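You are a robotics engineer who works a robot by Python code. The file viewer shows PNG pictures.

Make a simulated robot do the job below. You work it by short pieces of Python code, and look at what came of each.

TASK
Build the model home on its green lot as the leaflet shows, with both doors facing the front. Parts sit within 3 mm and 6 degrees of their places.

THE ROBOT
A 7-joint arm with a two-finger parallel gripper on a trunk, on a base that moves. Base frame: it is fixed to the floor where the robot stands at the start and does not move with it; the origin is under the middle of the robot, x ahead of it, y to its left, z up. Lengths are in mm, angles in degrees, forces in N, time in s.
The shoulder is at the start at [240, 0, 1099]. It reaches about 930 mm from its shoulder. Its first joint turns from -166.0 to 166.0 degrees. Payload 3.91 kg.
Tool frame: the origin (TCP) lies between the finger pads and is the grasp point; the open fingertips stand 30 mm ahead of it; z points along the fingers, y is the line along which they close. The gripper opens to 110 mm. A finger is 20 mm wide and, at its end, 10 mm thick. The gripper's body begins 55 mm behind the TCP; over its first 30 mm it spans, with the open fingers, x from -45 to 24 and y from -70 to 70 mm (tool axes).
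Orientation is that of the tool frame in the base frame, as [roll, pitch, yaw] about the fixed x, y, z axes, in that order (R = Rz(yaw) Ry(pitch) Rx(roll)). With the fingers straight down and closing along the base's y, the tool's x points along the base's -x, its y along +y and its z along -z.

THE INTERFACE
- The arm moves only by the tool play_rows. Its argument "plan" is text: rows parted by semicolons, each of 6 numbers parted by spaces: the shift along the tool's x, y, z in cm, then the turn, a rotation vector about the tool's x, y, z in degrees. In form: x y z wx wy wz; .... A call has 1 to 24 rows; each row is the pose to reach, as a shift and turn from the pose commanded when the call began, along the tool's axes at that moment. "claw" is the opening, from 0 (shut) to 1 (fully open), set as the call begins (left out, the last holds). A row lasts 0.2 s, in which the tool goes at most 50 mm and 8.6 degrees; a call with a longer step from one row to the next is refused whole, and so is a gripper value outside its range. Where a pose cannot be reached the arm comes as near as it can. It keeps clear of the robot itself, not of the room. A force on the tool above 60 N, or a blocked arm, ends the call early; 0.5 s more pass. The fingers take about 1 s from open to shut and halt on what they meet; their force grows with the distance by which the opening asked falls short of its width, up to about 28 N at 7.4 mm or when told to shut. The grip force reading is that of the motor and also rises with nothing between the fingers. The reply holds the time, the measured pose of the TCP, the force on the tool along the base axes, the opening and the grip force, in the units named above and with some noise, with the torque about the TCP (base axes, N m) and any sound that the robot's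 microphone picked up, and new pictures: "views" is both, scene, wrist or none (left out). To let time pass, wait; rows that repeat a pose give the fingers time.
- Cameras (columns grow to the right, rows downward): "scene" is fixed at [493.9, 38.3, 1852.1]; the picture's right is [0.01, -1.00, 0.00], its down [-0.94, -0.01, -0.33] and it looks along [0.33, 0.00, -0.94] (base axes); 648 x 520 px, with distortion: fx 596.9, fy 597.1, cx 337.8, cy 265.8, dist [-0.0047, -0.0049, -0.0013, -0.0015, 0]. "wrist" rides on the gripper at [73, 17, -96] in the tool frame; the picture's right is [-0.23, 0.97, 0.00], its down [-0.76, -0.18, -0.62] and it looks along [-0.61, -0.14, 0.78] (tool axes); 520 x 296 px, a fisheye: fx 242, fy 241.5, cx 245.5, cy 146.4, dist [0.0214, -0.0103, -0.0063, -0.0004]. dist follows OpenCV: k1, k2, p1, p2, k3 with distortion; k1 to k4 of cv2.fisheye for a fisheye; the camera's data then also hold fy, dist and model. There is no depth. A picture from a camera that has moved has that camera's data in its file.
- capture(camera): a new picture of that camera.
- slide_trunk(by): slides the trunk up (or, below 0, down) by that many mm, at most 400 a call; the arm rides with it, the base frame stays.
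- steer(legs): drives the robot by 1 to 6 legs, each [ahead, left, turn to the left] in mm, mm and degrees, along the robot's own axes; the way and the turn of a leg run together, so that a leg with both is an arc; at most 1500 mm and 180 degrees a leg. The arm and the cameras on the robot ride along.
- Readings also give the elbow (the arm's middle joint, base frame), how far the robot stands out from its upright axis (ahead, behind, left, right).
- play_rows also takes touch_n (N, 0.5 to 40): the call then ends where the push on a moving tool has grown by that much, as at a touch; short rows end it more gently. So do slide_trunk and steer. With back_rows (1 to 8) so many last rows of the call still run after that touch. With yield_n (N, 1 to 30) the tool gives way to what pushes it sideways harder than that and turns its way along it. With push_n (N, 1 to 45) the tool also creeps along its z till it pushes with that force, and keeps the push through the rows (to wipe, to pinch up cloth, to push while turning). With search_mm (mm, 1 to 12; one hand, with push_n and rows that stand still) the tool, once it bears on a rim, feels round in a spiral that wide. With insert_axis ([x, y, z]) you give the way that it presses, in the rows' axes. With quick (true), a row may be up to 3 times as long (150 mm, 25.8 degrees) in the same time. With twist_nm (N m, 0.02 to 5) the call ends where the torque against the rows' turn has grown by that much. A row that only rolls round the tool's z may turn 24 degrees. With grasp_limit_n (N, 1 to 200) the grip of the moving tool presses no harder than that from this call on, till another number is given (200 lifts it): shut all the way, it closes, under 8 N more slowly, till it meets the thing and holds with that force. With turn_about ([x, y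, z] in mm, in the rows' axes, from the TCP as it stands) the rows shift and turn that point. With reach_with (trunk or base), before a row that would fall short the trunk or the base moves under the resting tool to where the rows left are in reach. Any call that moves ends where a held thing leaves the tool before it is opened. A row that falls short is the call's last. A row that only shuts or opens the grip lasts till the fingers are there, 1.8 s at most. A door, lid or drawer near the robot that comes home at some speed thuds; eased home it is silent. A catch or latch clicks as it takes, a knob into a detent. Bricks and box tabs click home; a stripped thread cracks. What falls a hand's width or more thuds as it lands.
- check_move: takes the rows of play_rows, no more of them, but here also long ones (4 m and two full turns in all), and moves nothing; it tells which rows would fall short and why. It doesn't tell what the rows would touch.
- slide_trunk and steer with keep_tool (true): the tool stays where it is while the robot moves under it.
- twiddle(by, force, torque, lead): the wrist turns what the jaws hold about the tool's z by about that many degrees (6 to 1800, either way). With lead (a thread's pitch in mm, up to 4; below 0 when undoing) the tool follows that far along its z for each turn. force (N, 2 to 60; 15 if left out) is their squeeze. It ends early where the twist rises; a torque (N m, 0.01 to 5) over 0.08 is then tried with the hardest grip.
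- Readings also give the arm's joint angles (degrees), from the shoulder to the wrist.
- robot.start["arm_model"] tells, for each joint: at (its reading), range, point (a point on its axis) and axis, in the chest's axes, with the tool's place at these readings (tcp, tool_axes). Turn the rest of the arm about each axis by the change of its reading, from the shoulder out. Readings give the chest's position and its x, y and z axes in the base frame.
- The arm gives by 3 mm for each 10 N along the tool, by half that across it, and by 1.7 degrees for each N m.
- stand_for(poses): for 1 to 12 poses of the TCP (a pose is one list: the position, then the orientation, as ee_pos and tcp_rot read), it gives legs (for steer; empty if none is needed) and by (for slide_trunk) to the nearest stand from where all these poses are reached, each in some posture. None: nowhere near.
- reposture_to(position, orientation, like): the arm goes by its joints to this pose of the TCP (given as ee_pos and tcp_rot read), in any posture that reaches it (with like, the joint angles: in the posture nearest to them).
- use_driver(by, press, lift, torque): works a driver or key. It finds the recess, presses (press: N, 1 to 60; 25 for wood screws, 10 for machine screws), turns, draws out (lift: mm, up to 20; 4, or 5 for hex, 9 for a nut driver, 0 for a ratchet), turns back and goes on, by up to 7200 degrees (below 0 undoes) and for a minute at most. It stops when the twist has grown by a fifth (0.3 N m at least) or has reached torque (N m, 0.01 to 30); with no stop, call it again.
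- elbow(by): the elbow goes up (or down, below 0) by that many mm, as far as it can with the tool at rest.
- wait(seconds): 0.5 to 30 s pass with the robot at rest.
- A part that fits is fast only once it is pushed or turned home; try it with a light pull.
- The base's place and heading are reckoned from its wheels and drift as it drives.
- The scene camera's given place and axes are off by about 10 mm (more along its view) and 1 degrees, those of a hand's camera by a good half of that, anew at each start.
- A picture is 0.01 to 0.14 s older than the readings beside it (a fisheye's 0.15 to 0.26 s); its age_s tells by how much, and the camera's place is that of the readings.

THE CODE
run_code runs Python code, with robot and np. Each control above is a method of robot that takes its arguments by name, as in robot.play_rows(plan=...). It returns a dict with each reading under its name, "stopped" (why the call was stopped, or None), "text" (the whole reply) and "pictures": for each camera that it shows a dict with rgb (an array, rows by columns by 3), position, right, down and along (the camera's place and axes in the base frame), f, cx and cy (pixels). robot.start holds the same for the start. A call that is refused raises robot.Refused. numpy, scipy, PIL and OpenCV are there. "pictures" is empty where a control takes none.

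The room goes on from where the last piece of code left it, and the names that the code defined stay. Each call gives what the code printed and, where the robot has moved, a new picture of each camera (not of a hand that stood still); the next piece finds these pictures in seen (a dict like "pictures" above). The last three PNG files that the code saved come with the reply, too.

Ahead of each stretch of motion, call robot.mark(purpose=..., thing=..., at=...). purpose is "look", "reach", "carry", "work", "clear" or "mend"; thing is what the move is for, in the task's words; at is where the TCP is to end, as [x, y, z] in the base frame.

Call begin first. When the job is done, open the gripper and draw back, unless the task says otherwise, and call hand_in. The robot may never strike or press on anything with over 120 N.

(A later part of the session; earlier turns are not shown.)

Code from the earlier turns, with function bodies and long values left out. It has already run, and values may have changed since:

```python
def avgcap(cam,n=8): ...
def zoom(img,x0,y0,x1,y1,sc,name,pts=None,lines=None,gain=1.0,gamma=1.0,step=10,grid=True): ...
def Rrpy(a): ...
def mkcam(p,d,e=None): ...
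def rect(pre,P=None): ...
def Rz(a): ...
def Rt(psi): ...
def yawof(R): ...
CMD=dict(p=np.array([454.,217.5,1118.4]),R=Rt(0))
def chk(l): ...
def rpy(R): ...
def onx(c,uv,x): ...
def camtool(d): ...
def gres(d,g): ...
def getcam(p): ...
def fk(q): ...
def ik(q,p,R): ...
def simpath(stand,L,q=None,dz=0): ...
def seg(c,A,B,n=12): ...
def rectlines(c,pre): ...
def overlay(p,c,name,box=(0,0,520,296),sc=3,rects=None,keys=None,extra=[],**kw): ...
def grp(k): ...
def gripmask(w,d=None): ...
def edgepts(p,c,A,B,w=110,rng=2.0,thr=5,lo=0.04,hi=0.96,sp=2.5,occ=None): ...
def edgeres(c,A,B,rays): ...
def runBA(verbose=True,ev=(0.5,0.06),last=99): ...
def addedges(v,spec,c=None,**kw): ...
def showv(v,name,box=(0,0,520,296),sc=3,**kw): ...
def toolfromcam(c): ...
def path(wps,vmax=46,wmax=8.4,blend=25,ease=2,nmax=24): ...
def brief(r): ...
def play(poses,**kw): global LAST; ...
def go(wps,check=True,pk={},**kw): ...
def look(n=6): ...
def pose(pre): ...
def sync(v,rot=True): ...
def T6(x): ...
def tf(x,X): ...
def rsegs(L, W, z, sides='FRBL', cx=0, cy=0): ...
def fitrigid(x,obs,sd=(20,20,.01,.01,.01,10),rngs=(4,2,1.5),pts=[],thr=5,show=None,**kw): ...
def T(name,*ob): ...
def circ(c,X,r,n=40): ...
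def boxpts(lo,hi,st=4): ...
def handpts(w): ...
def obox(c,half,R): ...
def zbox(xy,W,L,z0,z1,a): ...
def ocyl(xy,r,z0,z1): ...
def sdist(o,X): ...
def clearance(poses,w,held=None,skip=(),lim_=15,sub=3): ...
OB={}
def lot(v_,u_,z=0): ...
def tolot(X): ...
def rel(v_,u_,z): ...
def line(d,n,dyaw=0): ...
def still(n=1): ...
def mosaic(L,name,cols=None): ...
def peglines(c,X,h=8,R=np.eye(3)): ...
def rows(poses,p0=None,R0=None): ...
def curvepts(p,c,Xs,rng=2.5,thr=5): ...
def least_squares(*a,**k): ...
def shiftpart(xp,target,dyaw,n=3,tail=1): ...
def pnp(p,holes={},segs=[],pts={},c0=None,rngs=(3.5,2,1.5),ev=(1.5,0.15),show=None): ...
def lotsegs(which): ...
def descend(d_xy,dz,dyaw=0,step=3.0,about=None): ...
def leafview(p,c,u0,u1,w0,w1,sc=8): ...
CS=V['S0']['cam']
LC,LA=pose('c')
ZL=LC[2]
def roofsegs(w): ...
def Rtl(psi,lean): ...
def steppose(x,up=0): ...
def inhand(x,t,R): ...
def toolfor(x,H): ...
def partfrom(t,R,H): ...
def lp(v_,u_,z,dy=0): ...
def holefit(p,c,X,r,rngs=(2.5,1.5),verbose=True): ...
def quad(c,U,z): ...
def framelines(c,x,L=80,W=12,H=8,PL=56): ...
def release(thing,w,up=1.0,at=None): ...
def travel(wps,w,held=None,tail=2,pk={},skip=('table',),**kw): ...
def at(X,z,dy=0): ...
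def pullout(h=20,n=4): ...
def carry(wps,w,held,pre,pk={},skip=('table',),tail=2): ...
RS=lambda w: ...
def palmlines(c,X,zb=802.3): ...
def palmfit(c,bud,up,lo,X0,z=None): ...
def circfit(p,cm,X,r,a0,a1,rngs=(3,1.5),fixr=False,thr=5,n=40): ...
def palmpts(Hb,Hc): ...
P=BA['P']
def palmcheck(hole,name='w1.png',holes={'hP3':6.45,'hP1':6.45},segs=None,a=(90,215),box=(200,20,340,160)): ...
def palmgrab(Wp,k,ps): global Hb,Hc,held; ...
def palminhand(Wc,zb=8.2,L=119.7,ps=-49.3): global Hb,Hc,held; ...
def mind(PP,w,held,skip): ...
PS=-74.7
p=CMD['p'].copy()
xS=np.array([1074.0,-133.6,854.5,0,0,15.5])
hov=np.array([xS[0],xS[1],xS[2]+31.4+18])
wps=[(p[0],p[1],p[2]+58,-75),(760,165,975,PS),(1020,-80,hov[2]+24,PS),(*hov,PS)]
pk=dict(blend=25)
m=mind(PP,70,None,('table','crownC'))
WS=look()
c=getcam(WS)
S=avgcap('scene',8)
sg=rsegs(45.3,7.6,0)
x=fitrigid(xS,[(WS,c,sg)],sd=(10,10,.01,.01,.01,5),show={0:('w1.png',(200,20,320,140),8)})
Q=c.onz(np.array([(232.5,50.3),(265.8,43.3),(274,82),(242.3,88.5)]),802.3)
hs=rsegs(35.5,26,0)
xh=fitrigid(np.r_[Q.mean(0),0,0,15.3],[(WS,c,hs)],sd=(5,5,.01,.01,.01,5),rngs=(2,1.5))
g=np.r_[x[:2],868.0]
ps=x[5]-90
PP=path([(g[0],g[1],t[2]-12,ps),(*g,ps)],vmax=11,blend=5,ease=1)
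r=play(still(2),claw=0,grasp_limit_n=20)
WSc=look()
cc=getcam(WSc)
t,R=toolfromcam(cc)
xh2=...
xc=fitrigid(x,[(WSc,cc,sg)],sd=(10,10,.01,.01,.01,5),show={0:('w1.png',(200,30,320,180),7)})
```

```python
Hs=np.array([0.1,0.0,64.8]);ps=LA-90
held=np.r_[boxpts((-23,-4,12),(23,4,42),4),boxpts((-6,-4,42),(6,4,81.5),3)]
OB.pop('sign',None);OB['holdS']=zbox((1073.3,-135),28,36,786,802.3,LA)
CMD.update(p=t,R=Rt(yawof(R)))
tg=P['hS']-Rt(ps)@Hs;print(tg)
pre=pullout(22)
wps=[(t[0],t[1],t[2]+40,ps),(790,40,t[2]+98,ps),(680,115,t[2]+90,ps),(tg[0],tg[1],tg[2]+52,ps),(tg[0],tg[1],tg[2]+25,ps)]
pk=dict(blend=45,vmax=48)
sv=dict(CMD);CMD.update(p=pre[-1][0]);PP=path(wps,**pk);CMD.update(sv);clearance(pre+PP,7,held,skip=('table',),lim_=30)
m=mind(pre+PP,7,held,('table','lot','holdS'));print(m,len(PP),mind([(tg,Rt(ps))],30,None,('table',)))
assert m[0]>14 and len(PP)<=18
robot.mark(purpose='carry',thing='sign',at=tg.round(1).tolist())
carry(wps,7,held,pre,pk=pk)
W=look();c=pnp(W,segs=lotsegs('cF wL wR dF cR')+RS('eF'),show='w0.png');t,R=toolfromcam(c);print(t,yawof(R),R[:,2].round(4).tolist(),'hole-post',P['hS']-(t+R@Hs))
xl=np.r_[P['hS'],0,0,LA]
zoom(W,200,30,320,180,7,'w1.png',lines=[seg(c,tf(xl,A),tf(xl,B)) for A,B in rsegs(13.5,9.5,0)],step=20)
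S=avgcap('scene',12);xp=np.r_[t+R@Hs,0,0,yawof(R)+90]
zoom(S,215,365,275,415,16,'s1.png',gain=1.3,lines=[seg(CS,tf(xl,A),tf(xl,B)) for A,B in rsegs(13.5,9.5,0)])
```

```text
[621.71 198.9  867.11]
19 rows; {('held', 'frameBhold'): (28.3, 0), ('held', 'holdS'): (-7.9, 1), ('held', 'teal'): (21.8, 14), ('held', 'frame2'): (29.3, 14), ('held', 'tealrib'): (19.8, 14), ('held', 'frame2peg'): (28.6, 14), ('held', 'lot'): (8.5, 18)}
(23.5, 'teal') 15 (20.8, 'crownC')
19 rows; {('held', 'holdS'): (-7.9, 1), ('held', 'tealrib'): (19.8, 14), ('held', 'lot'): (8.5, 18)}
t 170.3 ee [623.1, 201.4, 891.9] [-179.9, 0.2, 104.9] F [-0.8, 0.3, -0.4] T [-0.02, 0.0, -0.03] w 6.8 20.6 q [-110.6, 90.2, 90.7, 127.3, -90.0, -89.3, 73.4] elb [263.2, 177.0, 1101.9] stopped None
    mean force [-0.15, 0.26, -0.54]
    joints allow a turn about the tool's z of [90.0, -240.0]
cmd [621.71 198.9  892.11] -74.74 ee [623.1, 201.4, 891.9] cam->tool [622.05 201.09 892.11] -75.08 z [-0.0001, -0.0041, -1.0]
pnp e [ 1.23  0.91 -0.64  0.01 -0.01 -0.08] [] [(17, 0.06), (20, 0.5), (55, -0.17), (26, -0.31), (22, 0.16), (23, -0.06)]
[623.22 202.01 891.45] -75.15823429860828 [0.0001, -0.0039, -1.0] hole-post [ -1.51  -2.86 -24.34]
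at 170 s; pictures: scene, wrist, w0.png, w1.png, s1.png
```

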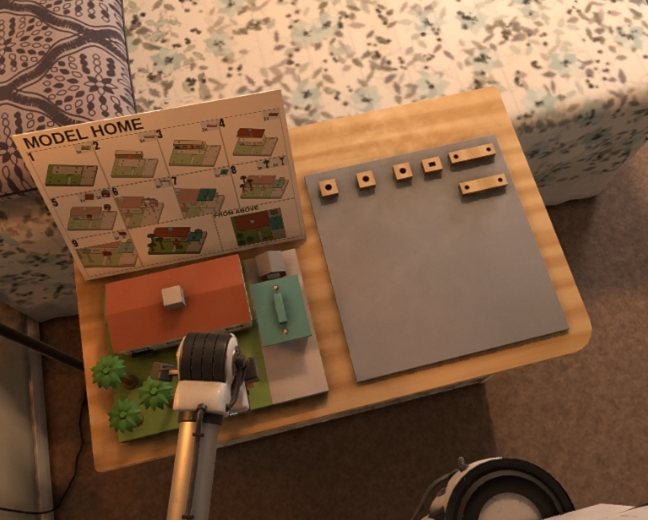

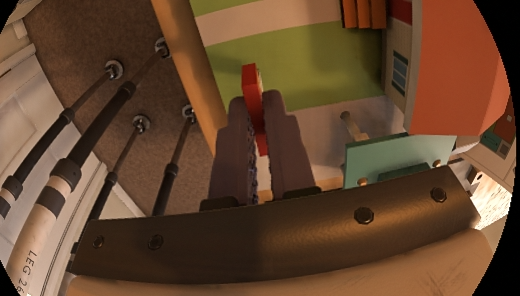

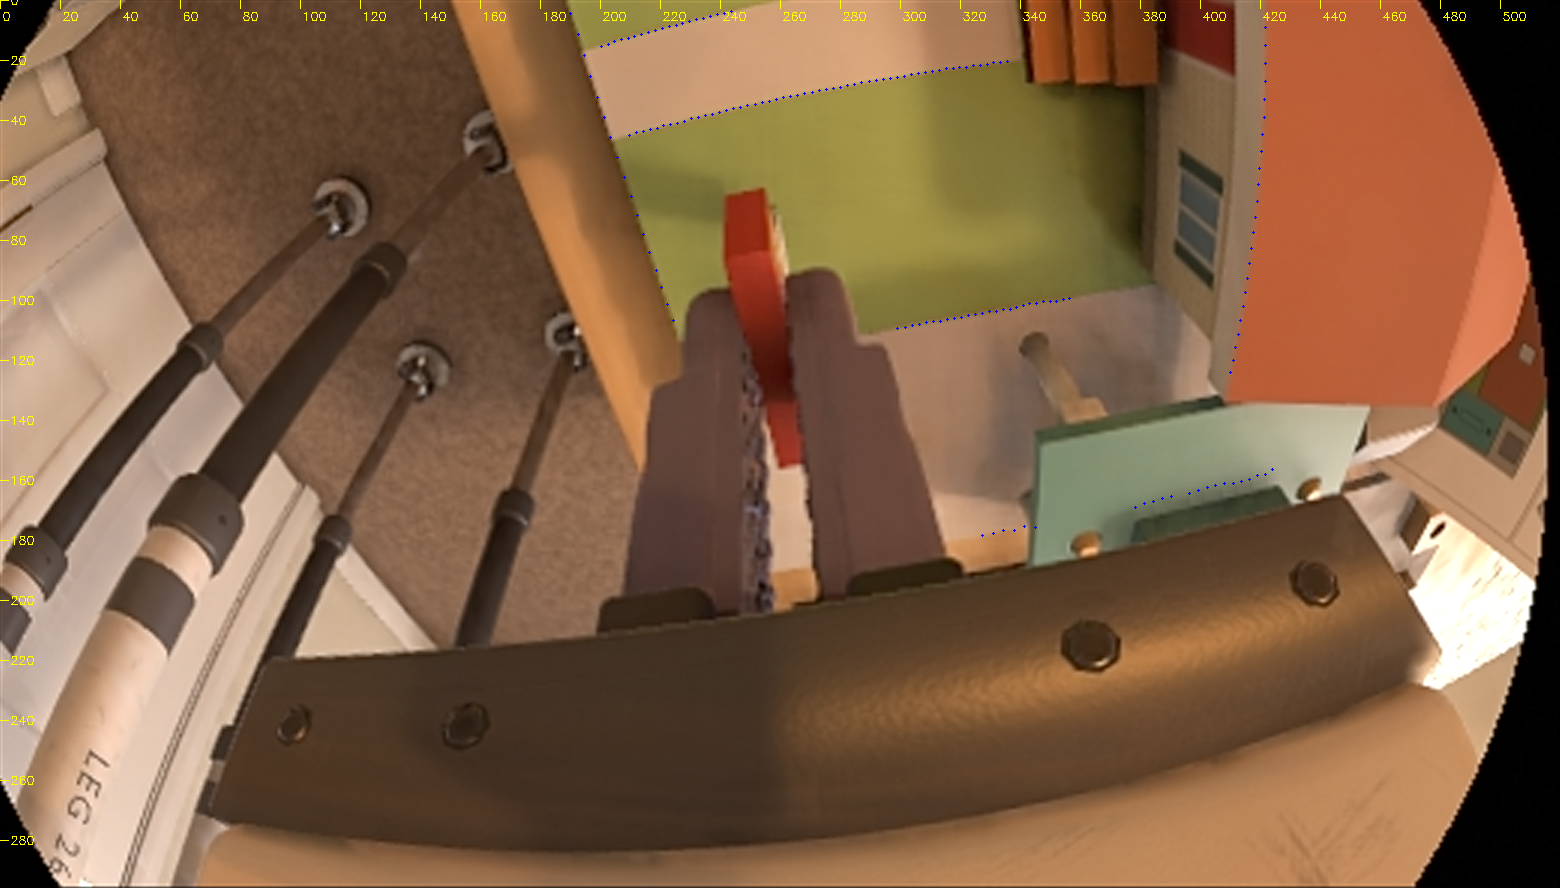

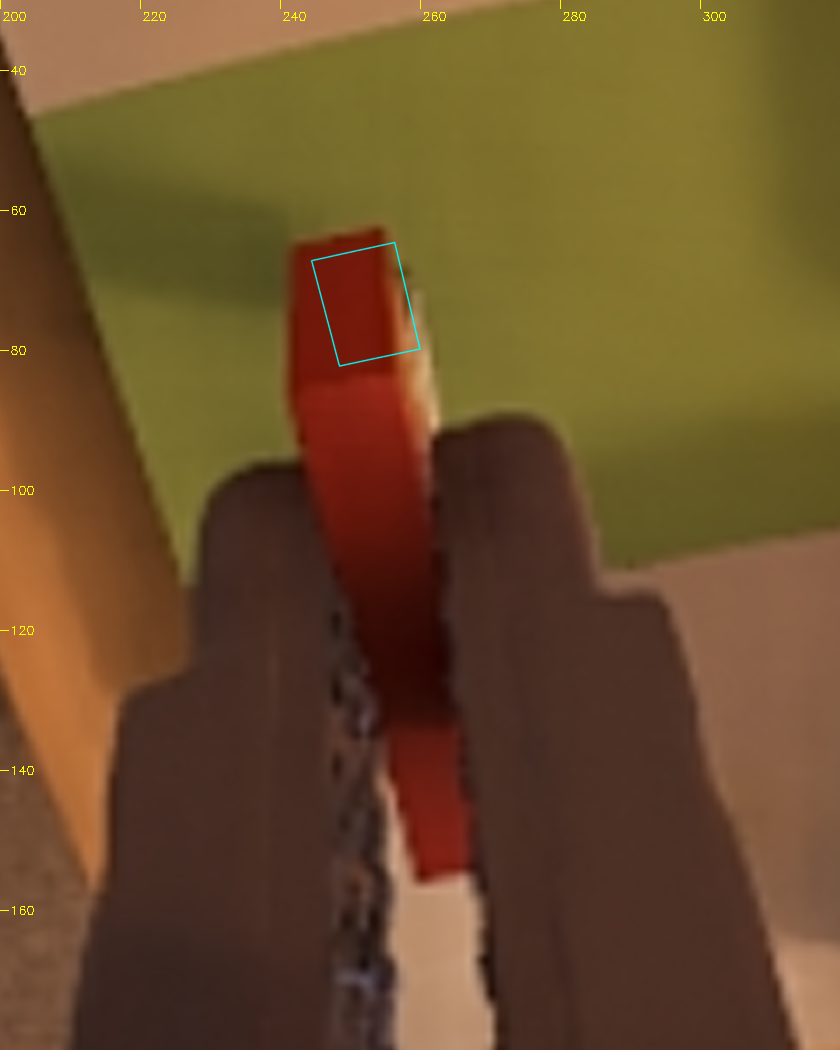

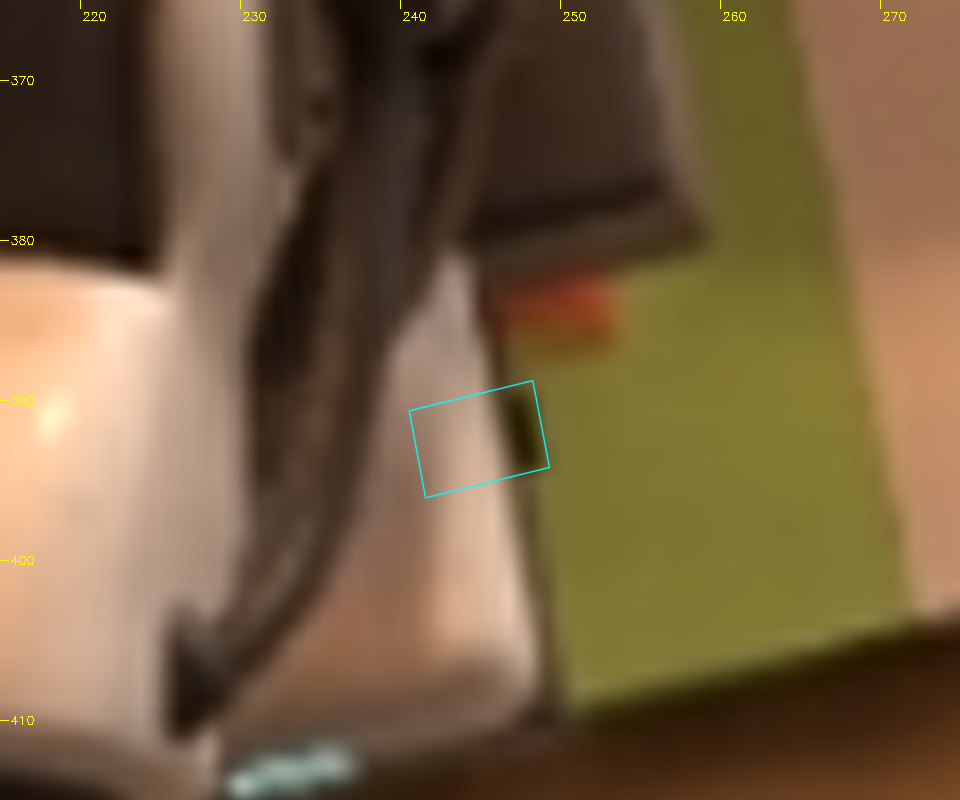

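```python
def edgeuv(p_,c_,names,rng=2):
    o={}
    for n_ in names.split():
        A,B=lotsegs(n_)[0];U=edgepts(p_,c_,A,B,rng=rng)
        if len(U)>2:
            Y=np.array([tolot(q) for q in c_.onz(U,ZL)]);d=np.hypot(Y[:,0]+105,Y[:,1]+40);Y=Y[d<np.sort(d)[min(len(d)-1,14)]+1e-6];o[n_]=round(float(np.median(Y[:,0 if n_=='cF' else 1])),2)
    return o
c=pnp(W,segs=lotsegs('cF wR dF')+RS('eF'));t,R=toolfromcam(c);print('now',edgeuv(W,c,'cF wL wR dF'),'post',tolot(t+R@Hs),yawof(R))
for i,nm in enumerate(['W31','W32']):
    p_=globals()[nm];c_=pnp(p_,holes={},segs=lotsegs('cF dF cR'))
    y=fitrigid(xl,[(p_,c_,rsegs(13,9,0))],sd=(3,3,.01,.01,.01,.1),rngs=(2,1.5),show={0:('w%d.png'%i,(20,10,80,70),12)});print(nm,edgeuv(p_,c_,'cF dF'),tolot(y[:3]))
Sp=seen['scene']
for nm,v in list(globals().items()):
    if isinstance(v,dict) and 'f32' in v and v.get('model')!='fisheye' and v['f32'][393,245].sum()<60 and v['f32'][393,235,1]>60:
        try:
            y=fitrigid(xl,[(v,CS,rsegs(13,9,0))],sd=(3,3,.01,.01,.01,.1),rngs=(1.5,1));print(nm,edgeuv(v,CS,'cF wL wR dF'),tolot(y[:3]))
        except Exception as e: pass
```

```text
pnp e [ 1.07  0.8  -0.77 -0.02 -0.07 -0.03] [] [(17, 0.03), (55, 0.06), (26, -0.15), (23, -0.03)]
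now {'cF': -135.29, 'wL': 14.82, 'wR': -9.24, 'dF': -82.14} post [-102.76  -38.11   24.27] -75.11154342396836
pnp e [ 0.62  0.43 -0.47 -0.03 -0.04 -0.01] [] [(29, 0.02), (40, 0.03), (39, -0.02)]
fit [621.15 199.05 802.31  -0.    -0.    15.26] sd [0.18 0.17 0.01 0.01 0.01 0.1 ] [(0, 5, -0.04), (0, 3, -0.04), (0, 5, -0.04), (0, 3, -0.02)]
W31 {'cF': -135.36, 'dF': -82.35} [-105.48  -40.08   -0.  ]
pnp e [ 3.59  1.34 -0.24 -0.03 -0.19 -0.02] [] [(26, 0.08), (39, 0.11), (40, -0.19)]
fit [622.69 199.2  802.31  -0.    -0.    15.26] sd [0.27 0.2  0.01 0.01 0.01 0.1 ] [(0, 5, -1.21), (0, 3, -0.07), (0, 5, -0.17), (0, 2, -0.12)]
W32 {'cF': -135.34, 'dF': -82.46} [-103.95  -40.33   -0.  ]
fit [621.51 199.09 802.31  -0.     0.    15.26] sd [0.37 0.41 0.01 0.01 0.01 0.1 ] [(0, 3, -0.24), (0, 3, -0.3), (0, 3, -0.22), (0, 3, -0.35)]
S0 {'cF': -135.38, 'wL': 15.14, 'wR': -9.24, 'dF': -82.4} [-105.12  -40.14   -0.  ]
fit [621.51 199.07 802.31  -0.     0.    15.26] sd [0.37 0.4  0.01 0.01 0.01 0.1 ] [(0, 3, -0.24), (0, 3, -0.31), (0, 3, -0.22), (0, 3, -0.32)]
S2 {'cF': -135.38, 'wL': 15.13, 'wR': -9.26, 'dF': -82.32} [-105.12  -40.16   -0.  ]
fit [621.51 199.07 802.31  -0.     0.    15.26] sd [0.37 0.4  0.01 0.01 0.01 0.1 ] [(0, 3, -0.24), (0, 3, -0.31), (0, 3, -0.22), (0, 3, -0.33)]
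S3 {'cF': -135.38, 'wL': 15.13, 'wR': -9.23, 'dF': -82.36} [-105.12  -40.15   -0.  ]
fit [621.52 199.05 802.31  -0.     0.    15.26] sd [0.37 0.4  0.01 0.01 0.01 0.1 ] [(0, 3, -0.24), (0, 3, -0.33), (0, 3, -0.22), (0, 3, -0.33)]
S8 {'cF': -135.38, 'wL': 15.12, 'wR': -9.21, 'dF': -82.4} [-105.13  -40.17   -0.  ]
fit [621.52 199.04 802.31  -0.     0.    15.26] sd [0.37 0.41 0.01 0.01 0.01 0.1 ] [(0, 3, -0.24), (0, 3, -0.33), (0, 3, -0.22), (0, 3, -0.35)]
S9 {'cF': -135.39, 'wL': 15.12, 'wR': -9.21, 'dF': -82.39} [-105.12  -40.18   -0.  ]
fit [621.53 199.04 802.31  -0.     0.    15.26] sd [0.37 0.41 0.01 0.01 0.01 0.1 ] [(0, 3, -0.24), (0, 3, -0.33), (0, 3, -0.21), (0, 3, -0.35)]
S10 {'cF': -135.39, 'wL': 15.11, 'wR': -9.22, 'dF': -82.37} [-105.12  -40.18   -0.  ]
fit [621.52 199.04 802.31  -0.     0.    15.26] sd [0.37 0.42 0.01 0.01 0.01 0.1 ] [(0, 3, -0.24), (0, 3, -0.33), (0, 3, -0.22), (0, 3, -0.36)]
S11 {'cF': -135.39, 'wL': 15.13, 'wR': -9.2, 'dF': -82.4} [-105.12  -40.18   -0.  ]
fit [621.53 199.04 802.31  -0.     0.    15.26] sd [0.37 0.41 0.01 0.01 0.01 0.1 ] [(0, 3, -0.23), (0, 3, -0.32), (0, 3, -0.22), (0, 3, -0.35)]
S14 {'cF': -135.39, 'wL': 15.12, 'wR': -9.24, 'dF': -82.4} [-105.12  -40.18   -0.  ]
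fit [621.52 199.05 802.31  -0.     0.    15.26] sd [0.37 0.41 0.01 0.01 0.01 0.1 ] [(0, 3, -0.24), (0, 3, -0.33), (0, 3, -0.22), (0, 3, -0.33)]
S15 {'cF': -135.39, 'wL': 15.11, 'wR': -9.21, 'dF': -82.4} [-105.12  -40.18   -0.  ]
fit [621.52 199.04 802.31  -0.     0.    15.26] sd [0.37 0.41 0.01 0.01 0.01 0.1 ] [(0, 3, -0.23), (0, 3, -0.32), (0, 3, -0.21), (0, 3, -0.34)]
S16 {'cF': -135.39, 'wL': 15.11, 'wR': -9.24, 'dF': -82.41} [-105.13  -40.18   -0.  ]
fit [621.52 199.04 802.31  -0.     0.    15.26] sd [0.37 0.41 0.01 0.01 0.01 0.1 ] [(0, 3, -0.24), (0, 3, -0.33), (0, 3, -0.21), (0, 3, -0.35)]
S17 {'cF': -135.38, 'wL': 15.12, 'wR': -9.26, 'dF': -81.51} [-105.12  -40.19   -0.  ]
fit [621.52 199.04 802.31  -0.     0.    15.26] sd [0.37 0.42 0.01 0.01 0.01 0.1 ] [(0, 3, -0.24), (0, 3, -0.33), (0, 3, -0.22), (0, 3, -0.37)]
S19 {'cF': -135.38, 'wL': 15.1, 'wR': -9.28, 'dF': -82.4} [-105.13  -40.18   -0.  ]
fit [621.53 199.04 802.31  -0.     0.    15.26] sd [0.37 0.41 0.01 0.01 0.01 0.1 ] [(0, 3, -0.24), (0, 3, -0.33), (0, 3, -0.22), (0, 3, -0.34)]
S20 {'cF': -135.39, 'wL': 15.11, 'wR': -9.19, 'dF': -82.36} [-105.12  -40.18   -0.  ]
fit [621.51 199.04 802.31  -0.     0.    15.26] sd [0.37 0.41 0.01 0.01 0.01 0.1 ] [(0, 3, -0.24), (0, 3, -0.32), (0, 3, -0.21), (0, 3, -0.34)]
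S23 {'cF': -135.39, 'wL': 14.93, 'wR': -9.29, 'dF': -82.32} [-105.13  -40.18   -0.  ]
fit [623.11 198.57 802.31  -0.    -0.    15.26] sd [0.4  0.42 0.01 0.01 0.01 0.1 ] [(0, 2, 0.03), (0, 2, -0.18), (0, 2, 0.03), (0, 3, -0.34)]
S25 {'cF': -135.37, 'wL': 14.94, 'wR': -9.11, 'dF': -82.34} [-103.71  -41.05    0.  ]
fit [621.5  199.13 802.31  -0.     0.    15.26] sd [0.36 0.37 0.01 0.01 0.01 0.1 ] [(0, 3, -0.22), (0, 3, -0.26), (0, 3, -0.22), (0, 3, -0.27)]
S27 {'cF': -135.39, 'wL': 15.05, 'wR': -9.2, 'dF': -82.35} [-105.12  -40.1    -0.  ]
fit [621.49 199.13 802.31  -0.     0.    15.26] sd [0.36 0.38 0.01 0.01 0.01 0.1 ] [(0, 3, -0.22), (0, 3, -0.26), (0, 3, -0.22), (0, 3, -0.28)]
S28 {'cF': -135.4, 'wL': 15.11, 'wR': -9.18, 'dF': -82.36} [-105.13  -40.09   -0.  ]
fit [621.51 199.14 802.31  -0.     0.    15.26] sd [0.36 0.37 0.01 0.01 0.01 0.1 ] [(0, 3, -0.23), (0, 3, -0.25), (0, 3, -0.22), (0, 3, -0.27)]
S31 {'cF': -135.38, 'wL': 14.97, 'wR': -9.28, 'dF': -82.37} [-105.11  -40.09   -0.  ]
fit [621.48 199.18 802.31  -0.     0.    15.26] sd [0.36 0.45 0.01 0.01 0.01 0.1 ] [(0, 3, -0.23), (0, 3, -0.24), (0, 3, -0.2), (0, 3, -0.73)]
S35 {'cF': -135.42, 'wL': 15.38, 'wR': -10.43, 'dF': -82.37} [-105.12  -40.04   -0.  ]
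fit [621.52 199.05 802.31  -0.     0.    15.26] sd [0.37 0.44 0.01 0.01 0.01 0.1 ] [(0, 3, -0.24), (0, 3, -0.33), (0, 3, -0.2), (0, 3, -0.44)]
S37 {'cF': -135.38, 'wL': 15.17, 'wR': -9.21, 'dF': -82.37} [-105.12  -40.18   -0.  ]
fit [621.51 199.05 802.31  -0.     0.    15.26] sd [0.37 0.44 0.01 0.01 0.01 0.1 ] [(0, 3, -0.24), (0, 3, -0.32), (0, 3, -0.21), (0, 3, -0.47)]
S39 {'cF': -135.37, 'wL': 15.07, 'wR': -9.21, 'dF': -82.37} [-105.13  -40.18   -0.  ]
fit [621.53 199.04 802.31  -0.     0.    15.26] sd [0.36 0.45 0.01 0.01 0.01 0.1 ] [(0, 3, -0.23), (0, 3, -0.32), (0, 3, -0.2), (0, 3, -0.47)]
S40 {'cF': -135.42, 'wL': 13.86, 'wR': -9.17, 'dF': -82.36} [-105.12  -40.19   -0.  ]
at 170 s; pictures: w0.png, w1.png
```

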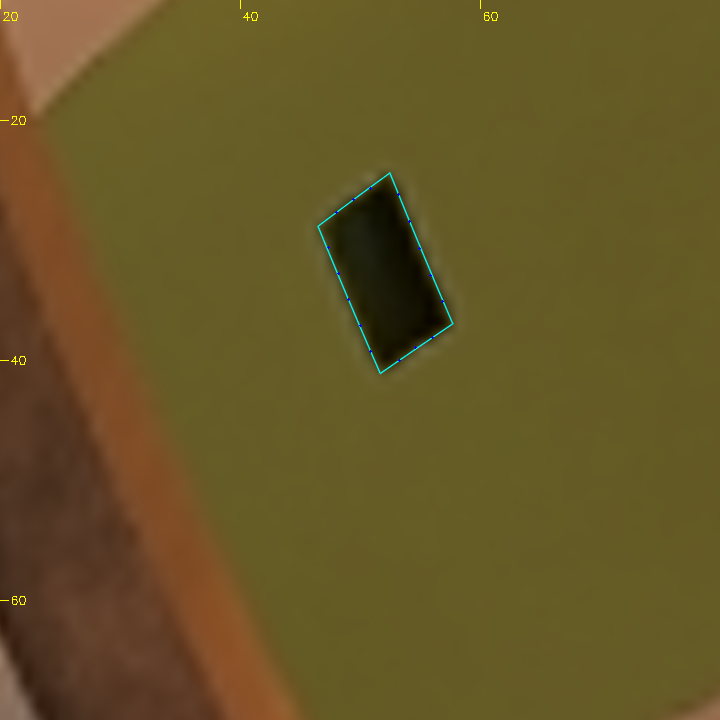

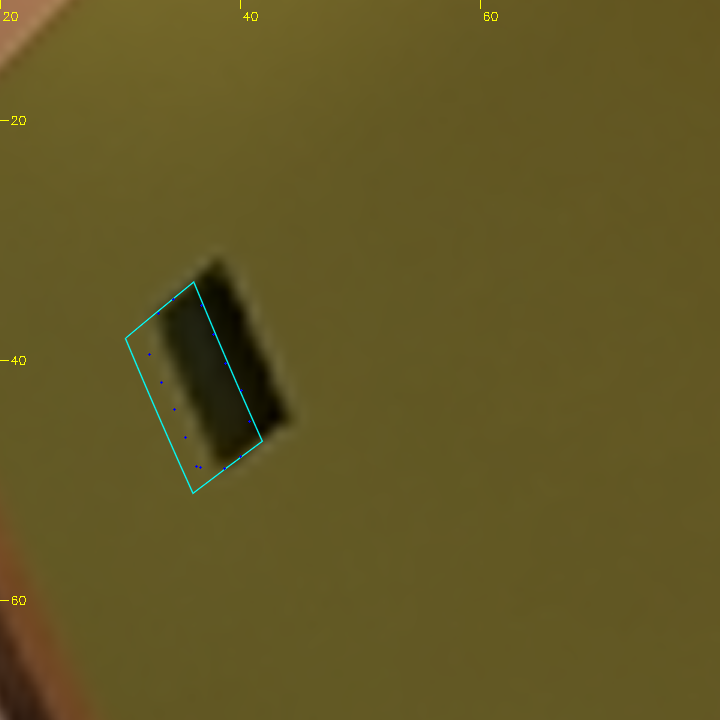

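```python
HS=lot(-105.25,-40.1)
def signcheck():
    W=look();c=pnp(W,segs=lotsegs('cF wR dF')+RS('eF'));t,R=toolfromcam(c);Xp=t+R@Hs;print(edgeuv(W,c,'cF wL wR dF'),'post',tolot(Xp),yawof(R)+90,'to go',HS-Xp)
    xl=np.r_[HS,0,0,LA];zoom(W,225,45,285,105,14,'w1.png',lines=[seg(c,tf(xl,A),tf(xl,B)) for A,B in rsegs(13,9,0)],step=20,gain=1.3);return W,c,t,R,HS-Xp
d=HS-(t+R@Hs);print(d)
PP=descend(d[:2],4.5,LA-90-yawof(R))
r=play(PP+PP[-1:],touch_n=3)
W,c,t,R,d=signcheck()
```

```text
[ -1.88  -2.57 -24.27]
t 171.3 ee [620.8, 199.2, 886.5] [-179.9, 0.1, 105.5] F [-0.4, 0.8, -0.5] T [0.05, 0.02, 0.02] w 6.8 20.8 q [-110.9, 89.9, 91.3, 127.8, -89.3, -89.1, 72.6] elb [262.3, 174.2, 1097.5] stopped None
    joints allow a turn about the tool's z of [100.0, -240.0]
cmd [619.84 196.32 887.61] -74.37 ee [620.8, 199.2, 886.5] cam->tool [621.69 197.76 887.37] -74.57 z [-0.0005, -0.0037, -1.0]
pnp e [-0.09  1.11  0.07 -0.01 -0.02 -0.02] [] [(15, 0.03), (56, 0.03), (27, -0.07), (23, -0.01)]
{'cF': -135.24, 'wL': 14.9, 'wR': -9.19, 'dF': -82.15} post [-105.17  -40.52   20.34] 15.417741513755871 to go [ -0.19   0.39 -20.34]
at 171 s; pictures: scene, wrist, w1.png
```

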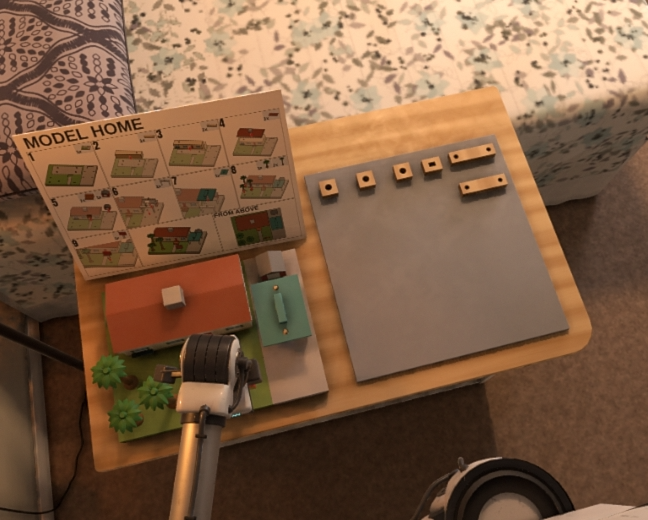

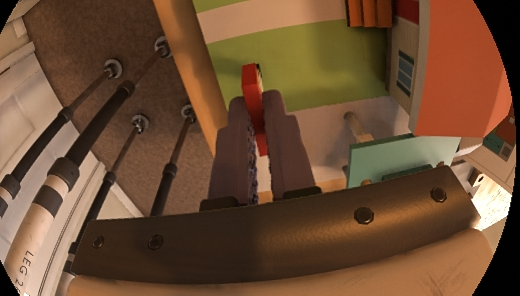

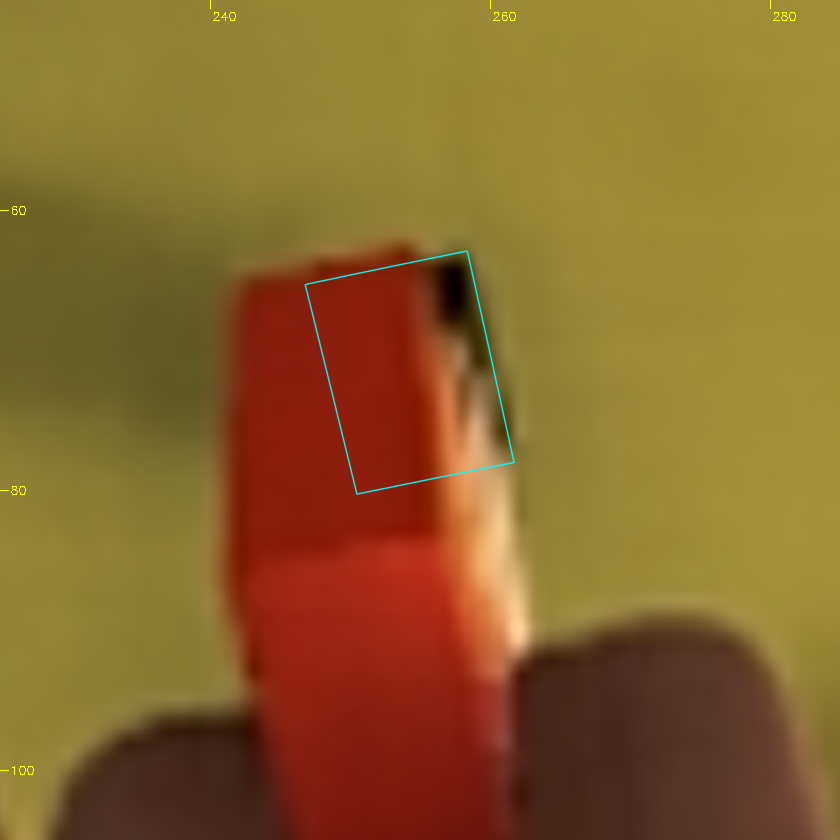

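```python
PP=descend(d[:2],-d[2]+2.0)
r=play(PP+PP[-1:],touch_n=3);print(r['text'].splitlines()[-1])
W,c,t,R,d=signcheck()
```

```text
t 173.9 ee [621.0, 199.7, 866.7] [-179.9, 0.1, 105.5] F [-1.1, 0.3, -0.1] T [0.01, 0.07, 0.01] w 6.8 21.0 q [-110.9, 88.3, 93.9, 127.7, -86.4, -88.0, 72.6] elb [262.2, 176.2, 1086.9] stopped stopped in row 10: the force on the tool changed by as much as was asked; the commanded pose now lies on the row's line, as far along as the tool got
    joints allow a turn about the tool's z of [100.0, -250.0]
    stopped in row 10 the force on the tool changed by as much as was asked; the commanded pose now lies on the row's line, as far along as the tool got
stopped in row 10: the force on the tool changed by as much as was asked; the commanded pose now lies on the row's line, as far along as the tool got
cmd [621.  199.7 866.7] -74.5 ee [621.0, 199.7, 866.7] cam->tool [621.91 198.44 868.1 ] -74.58 z [-0.0022, -0.0028, -1.0]
pnp e [-0.34  0.78 -1.76 -0.05 -0.03 -0.05] [] [(16, 0.08), (60, 0.1), (30, -0.21), (25, -0.04)]
{'cF': -135.21, 'wL': 14.86, 'wR': -9.3, 'dF': -82.04} post [-105.22  -40.21   -0.7 ] 15.372914289880285 to go [-0.05  0.1   0.7 ]
at 174 s; pictures: scene, wrist, w1.png
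```

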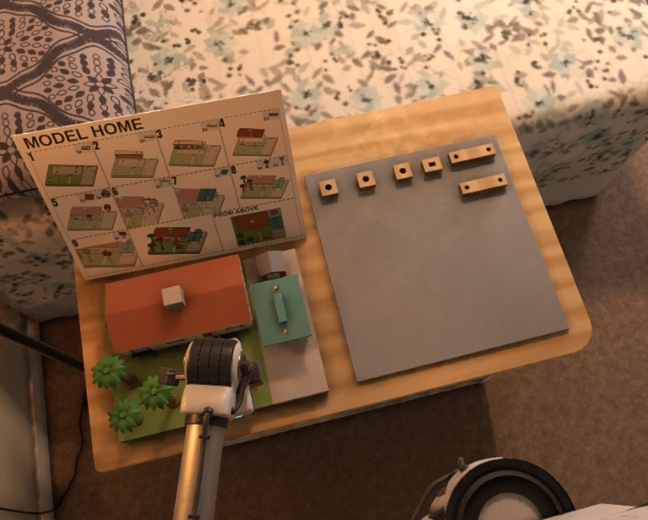

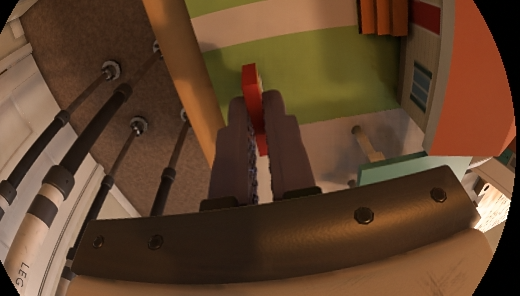

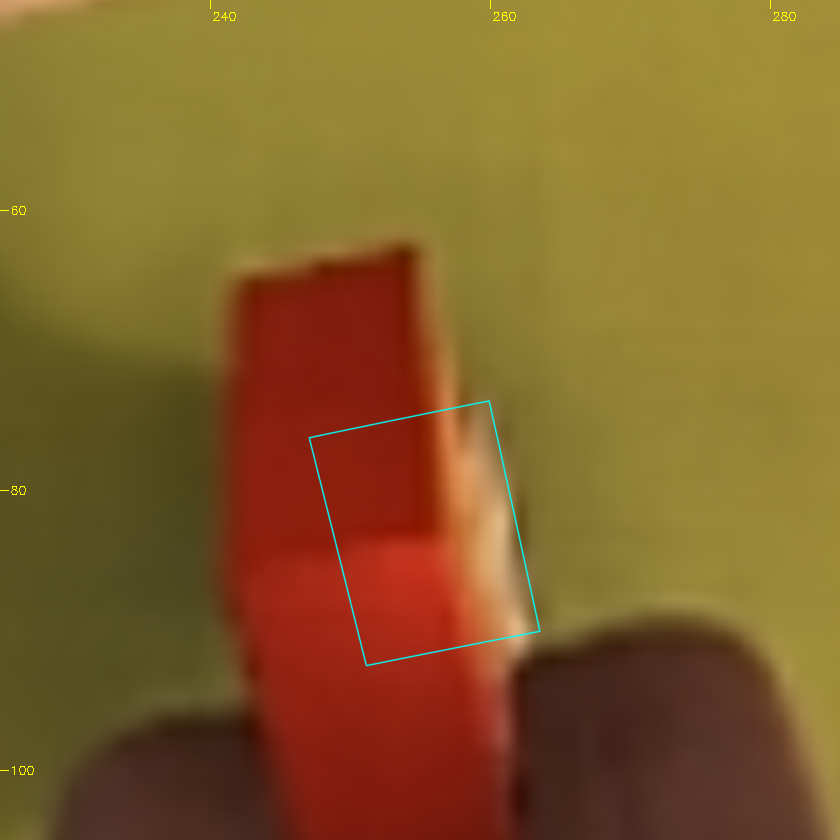

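```python
p=CMD['p'].copy();ps=yawof(CMD['R']);OB['sign']=zbox(HS,8,46,802,855,LA)
end=np.array([475.,200.,985.])
wps=[(p[0],p[1],p[2]+60,ps),(*end,ps)];pk=dict(blend=25,vmax=40)
PP=path(wps,**pk);clearance(PP,36,lim_=30,skip=('table',));clearance(PP,110,lim_=30,skip=('table',));tx=robot.check_move(plan=rows(PP))['text'];print(tx);assert 'short' not in tx
release('sign',36,up=0.5,at=end)
travel(wps,110,pk=pk,claw=1.0)
SF=avgcap('scene',16)
zoom(SF,80,230,340,450,4.5,'s1.png',gain=1.25,step=20)
zoom(SF,10,85,315,285,4.5,'s2.png',gain=1.25,step=20)
```

```text
8 rows; {('cam', 'crownC'): (24.1, 0), ('cam', 'trunkC'): (28.5, 0), ('f+', 'sign'): (13.7, 0), ('f-', 'sign'): (14.2, 0)}
8 rows; {('cam', 'crownC'): (24.1, 0), ('cam', 'trunkC'): (28.5, 0)}
would fall short: row 5, 6, 7, 8 (row 5: the arm would meet the robot's body; short by 21.0 mm and 0.0 degrees; another posture of the arm reaches the last pose; with reach_with the robot looks for a place from which the rows are in reach)
Traceback (most recent call last):
  File "code113", line 4, in <module>
    PP=path(wps,**pk);clearance(PP,36,lim_=30,skip=('table',));clearance(PP,110,lim_=30,skip=('table',));tx=robot.check_move(plan=rows(PP))['text'];print(tx);assert 'short' not in tx
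                                                                                                                                                                     ^^^^^^^^^^^^^^^^^
AssertionError
at 174 s; pictures: scene, wrist
```

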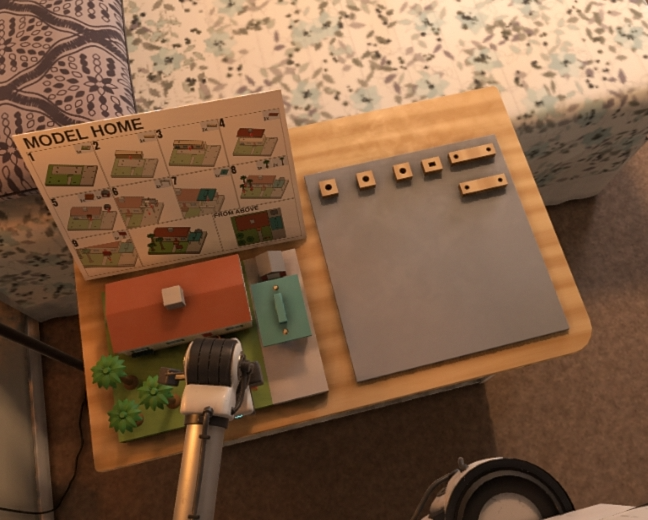

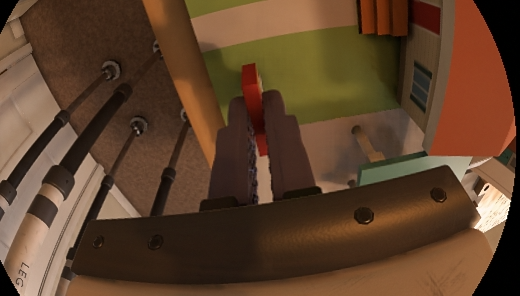

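```python
for mid,end in [((560,240),(515,330)),((560,240),(500,340)),((565,235),(520,300)),((570,230),(530,300)),((560,240),(500,300))]:
    wps=[(p[0],p[1],p[2]+62,ps),(*end,1000,ps)]
    PP=path(wps,**pk);print(end,end=' ');clearance(PP,110,lim_=45,skip=('table',));print(robot.check_move(plan=rows(PP))['text'][:110],mind(PP[-1:],110,None,()))
```

```text
(515, 330) 8 rows; {('cam', 'crownC'): (24.6, 0), ('cam', 'trunkC'): (29.0, 0), ('f+', 'lot'): (38.9, 0), ('f+', 'roof0'): (37.9, 0), ('f+', 'roof-1'): (37.9, 0), ('f+', 'steps'): (30.7, 0), ('f+', 'frame2'): (42.3, 0), ('f+', 'teal'): (40.0, 0), ('f+', 'crownC'): (13.7, 4), ('f+', 'trunkC'): (23.1, 5)}
every row is in reach (47.7, 'crownC')
(500, 340) 9 rows; {('cam', 'crownC'): (24.2, 0), ('cam', 'trunkC'): (28.6, 0), ('f+', 'lot'): (38.5, 0), ('f+', 'roof0'): (37.8, 0), ('f+', 'roof-1'): (37.8, 0), ('f+', 'steps'): (30.4, 0), ('f+', 'frame2'): (42.3, 0), ('f+', 'teal'): (40.0, 0), ('f+', 'crownC'): (11.2, 4), ('f+', 'trunkC'): (19.7, 5)}
every row is in reach (51.1, 'crownC')
(520, 300) 8 rows; {('cam', 'crownC'): (24.2, 0), ('cam', 'trunkC'): (28.6, 0), ('f+', 'lot'): (38.5, 0), ('f+', 'roof0'): (37.8, 0), ('f+', 'roof-1'): (37.8, 0), ('f+', 'steps'): (30.3, 0), ('f+', 'frame2'): (42.3, 0), ('f+', 'teal'): (40.0, 0), ('f+', 'crownC'): (21.5, 4), ('f+', 'trunkC'): (32.3, 5)}
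every row is in reach (47.7, 'crownC')
(530, 300) 8 rows; {('cam', 'crownC'): (24.1, 0), ('cam', 'trunkC'): (28.5, 0), ('f+', 'lot'): (38.4, 0), ('f+', 'roof0'): (37.8, 0), ('f+', 'roof-1'): (37.8, 0), ('f+', 'steps'): (30.2, 0), ('f+', 'frame2'): (42.3, 0), ('f+', 'teal'): (40.0, 0), ('f+', 'crownC'): (21.9, 5), ('f+', 'trunkC'): (33.4, 5)}
every row is in reach (47.7, 'crownC')
(500, 300) 8 rows; {('cam', 'crownC'): (24.4, 0), ('cam', 'trunkC'): (28.8, 0), ('f+', 'lot'): (38.7, 0), ('f+', 'roof0'): (37.9, 0), ('f+', 'roof-1'): (37.9, 0), ('f+', 'steps'): (30.5, 0), ('f+', 'frame2'): (42.3, 0), ('f+', 'teal'): (40.0, 0), ('f+', 'crownC'): (19.4, 4), ('f+', 'trunkC'): (32.6, 5)}
would fall short: row 6, 7, 8 (row 6: the arm would meet the robot's body; short by 18.0 mm and 0.0 degrees; a (49.2, 'crownC')
at 174 s; pictures: scene, wrist
```

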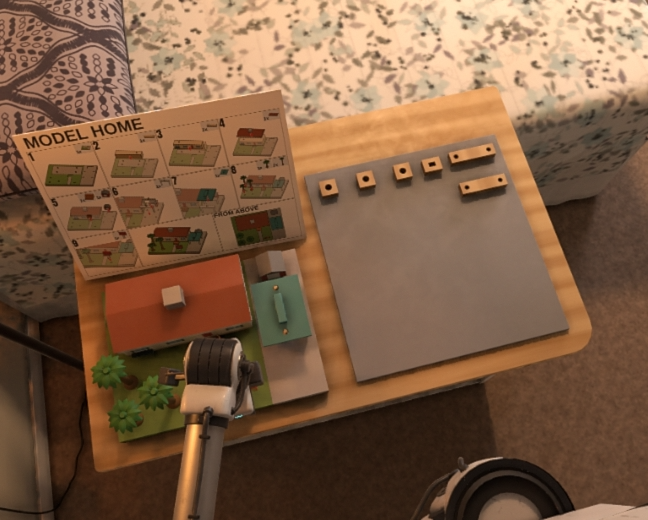

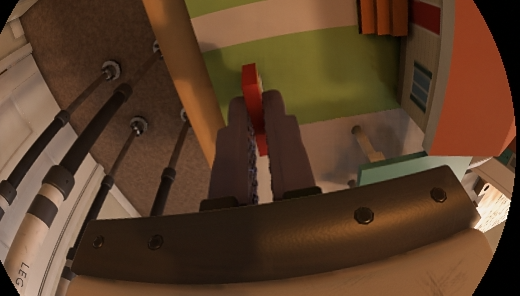

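```python
end=np.array([520.,325.,1050.]);wps=[(p[0],p[1],p[2]+125,ps),(*end,ps)];pk=dict(blend=50,vmax=42)
PP=path(wps,**pk);clearance(PP,110,lim_=45,skip=('table',));tx=robot.check_move(plan=rows(PP))['text'];print(tx);assert 'short' not in tx
release('sign',36,up=0.5,at=end)
travel(wps,110,pk=pk,claw=1.0)
SF=avgcap('scene',16);WF=look()
zoom(SF,80,230,340,450,4.5,'s1.png',gain=1.25,step=20)
zoom(SF,10,85,315,285,4.5,'s2.png',gain=1.25,step=20)
zoom(WF,250,0,520,200,4.5,'w1.png',gain=1.25,step=20)
```

```text
9 rows; {('cam', 'crownC'): (24.7, 0), ('cam', 'trunkC'): (29.0, 0), ('f+', 'lot'): (39.0, 0), ('f+', 'roof0'): (37.9, 0), ('f+', 'roof-1'): (37.9, 0), ('f+', 'steps'): (30.7, 0), ('f+', 'frame2'): (42.3, 0), ('f+', 'teal'): (40.0, 0)}
every row is in reach
t 175.1 ee [621.0, 199.7, 866.8] [-179.9, 0.1, 105.5] F [-0.5, 0.2, 0.6] T [0.03, -0.02, 0.02] w 35.9 0.1 q [-110.9, 88.2, 93.9, 127.7, -86.4, -88.0, 72.6] elb [262.2, 176.2, 1086.9] stopped None
    mean force [-0.07, -0.41, -0.18]
    joints allow a turn about the tool's z of [100.0, -250.0]
9 rows; {}
t 177.3 ee [520.2, 323.8, 1049.7] [180.0, 0.1, 105.5] F [0.7, 0.0, -0.2] T [0.02, -0.01, -0.03] w 109.6 0.0 q [-116.9, 92.2, 68.7, 105.5, -98.4, -109.9, 98.9] elb [229.7, 154.4, 1127.3] stopped None
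    mean force [-0.71, -0.12, 0.26]
    joints allow a turn about the tool's z of [70.0, -10.0]
cmd [ 520.  325. 1050.] -74.5 ee [520.2, 323.8, 1049.7] cam->tool [ 520.42  323.88 1049.19] -74.5 z [0.001, -0.0024, -1.0]
at 177 s; pictures: scene, wrist, s1.png, s2.png, w1.png
```

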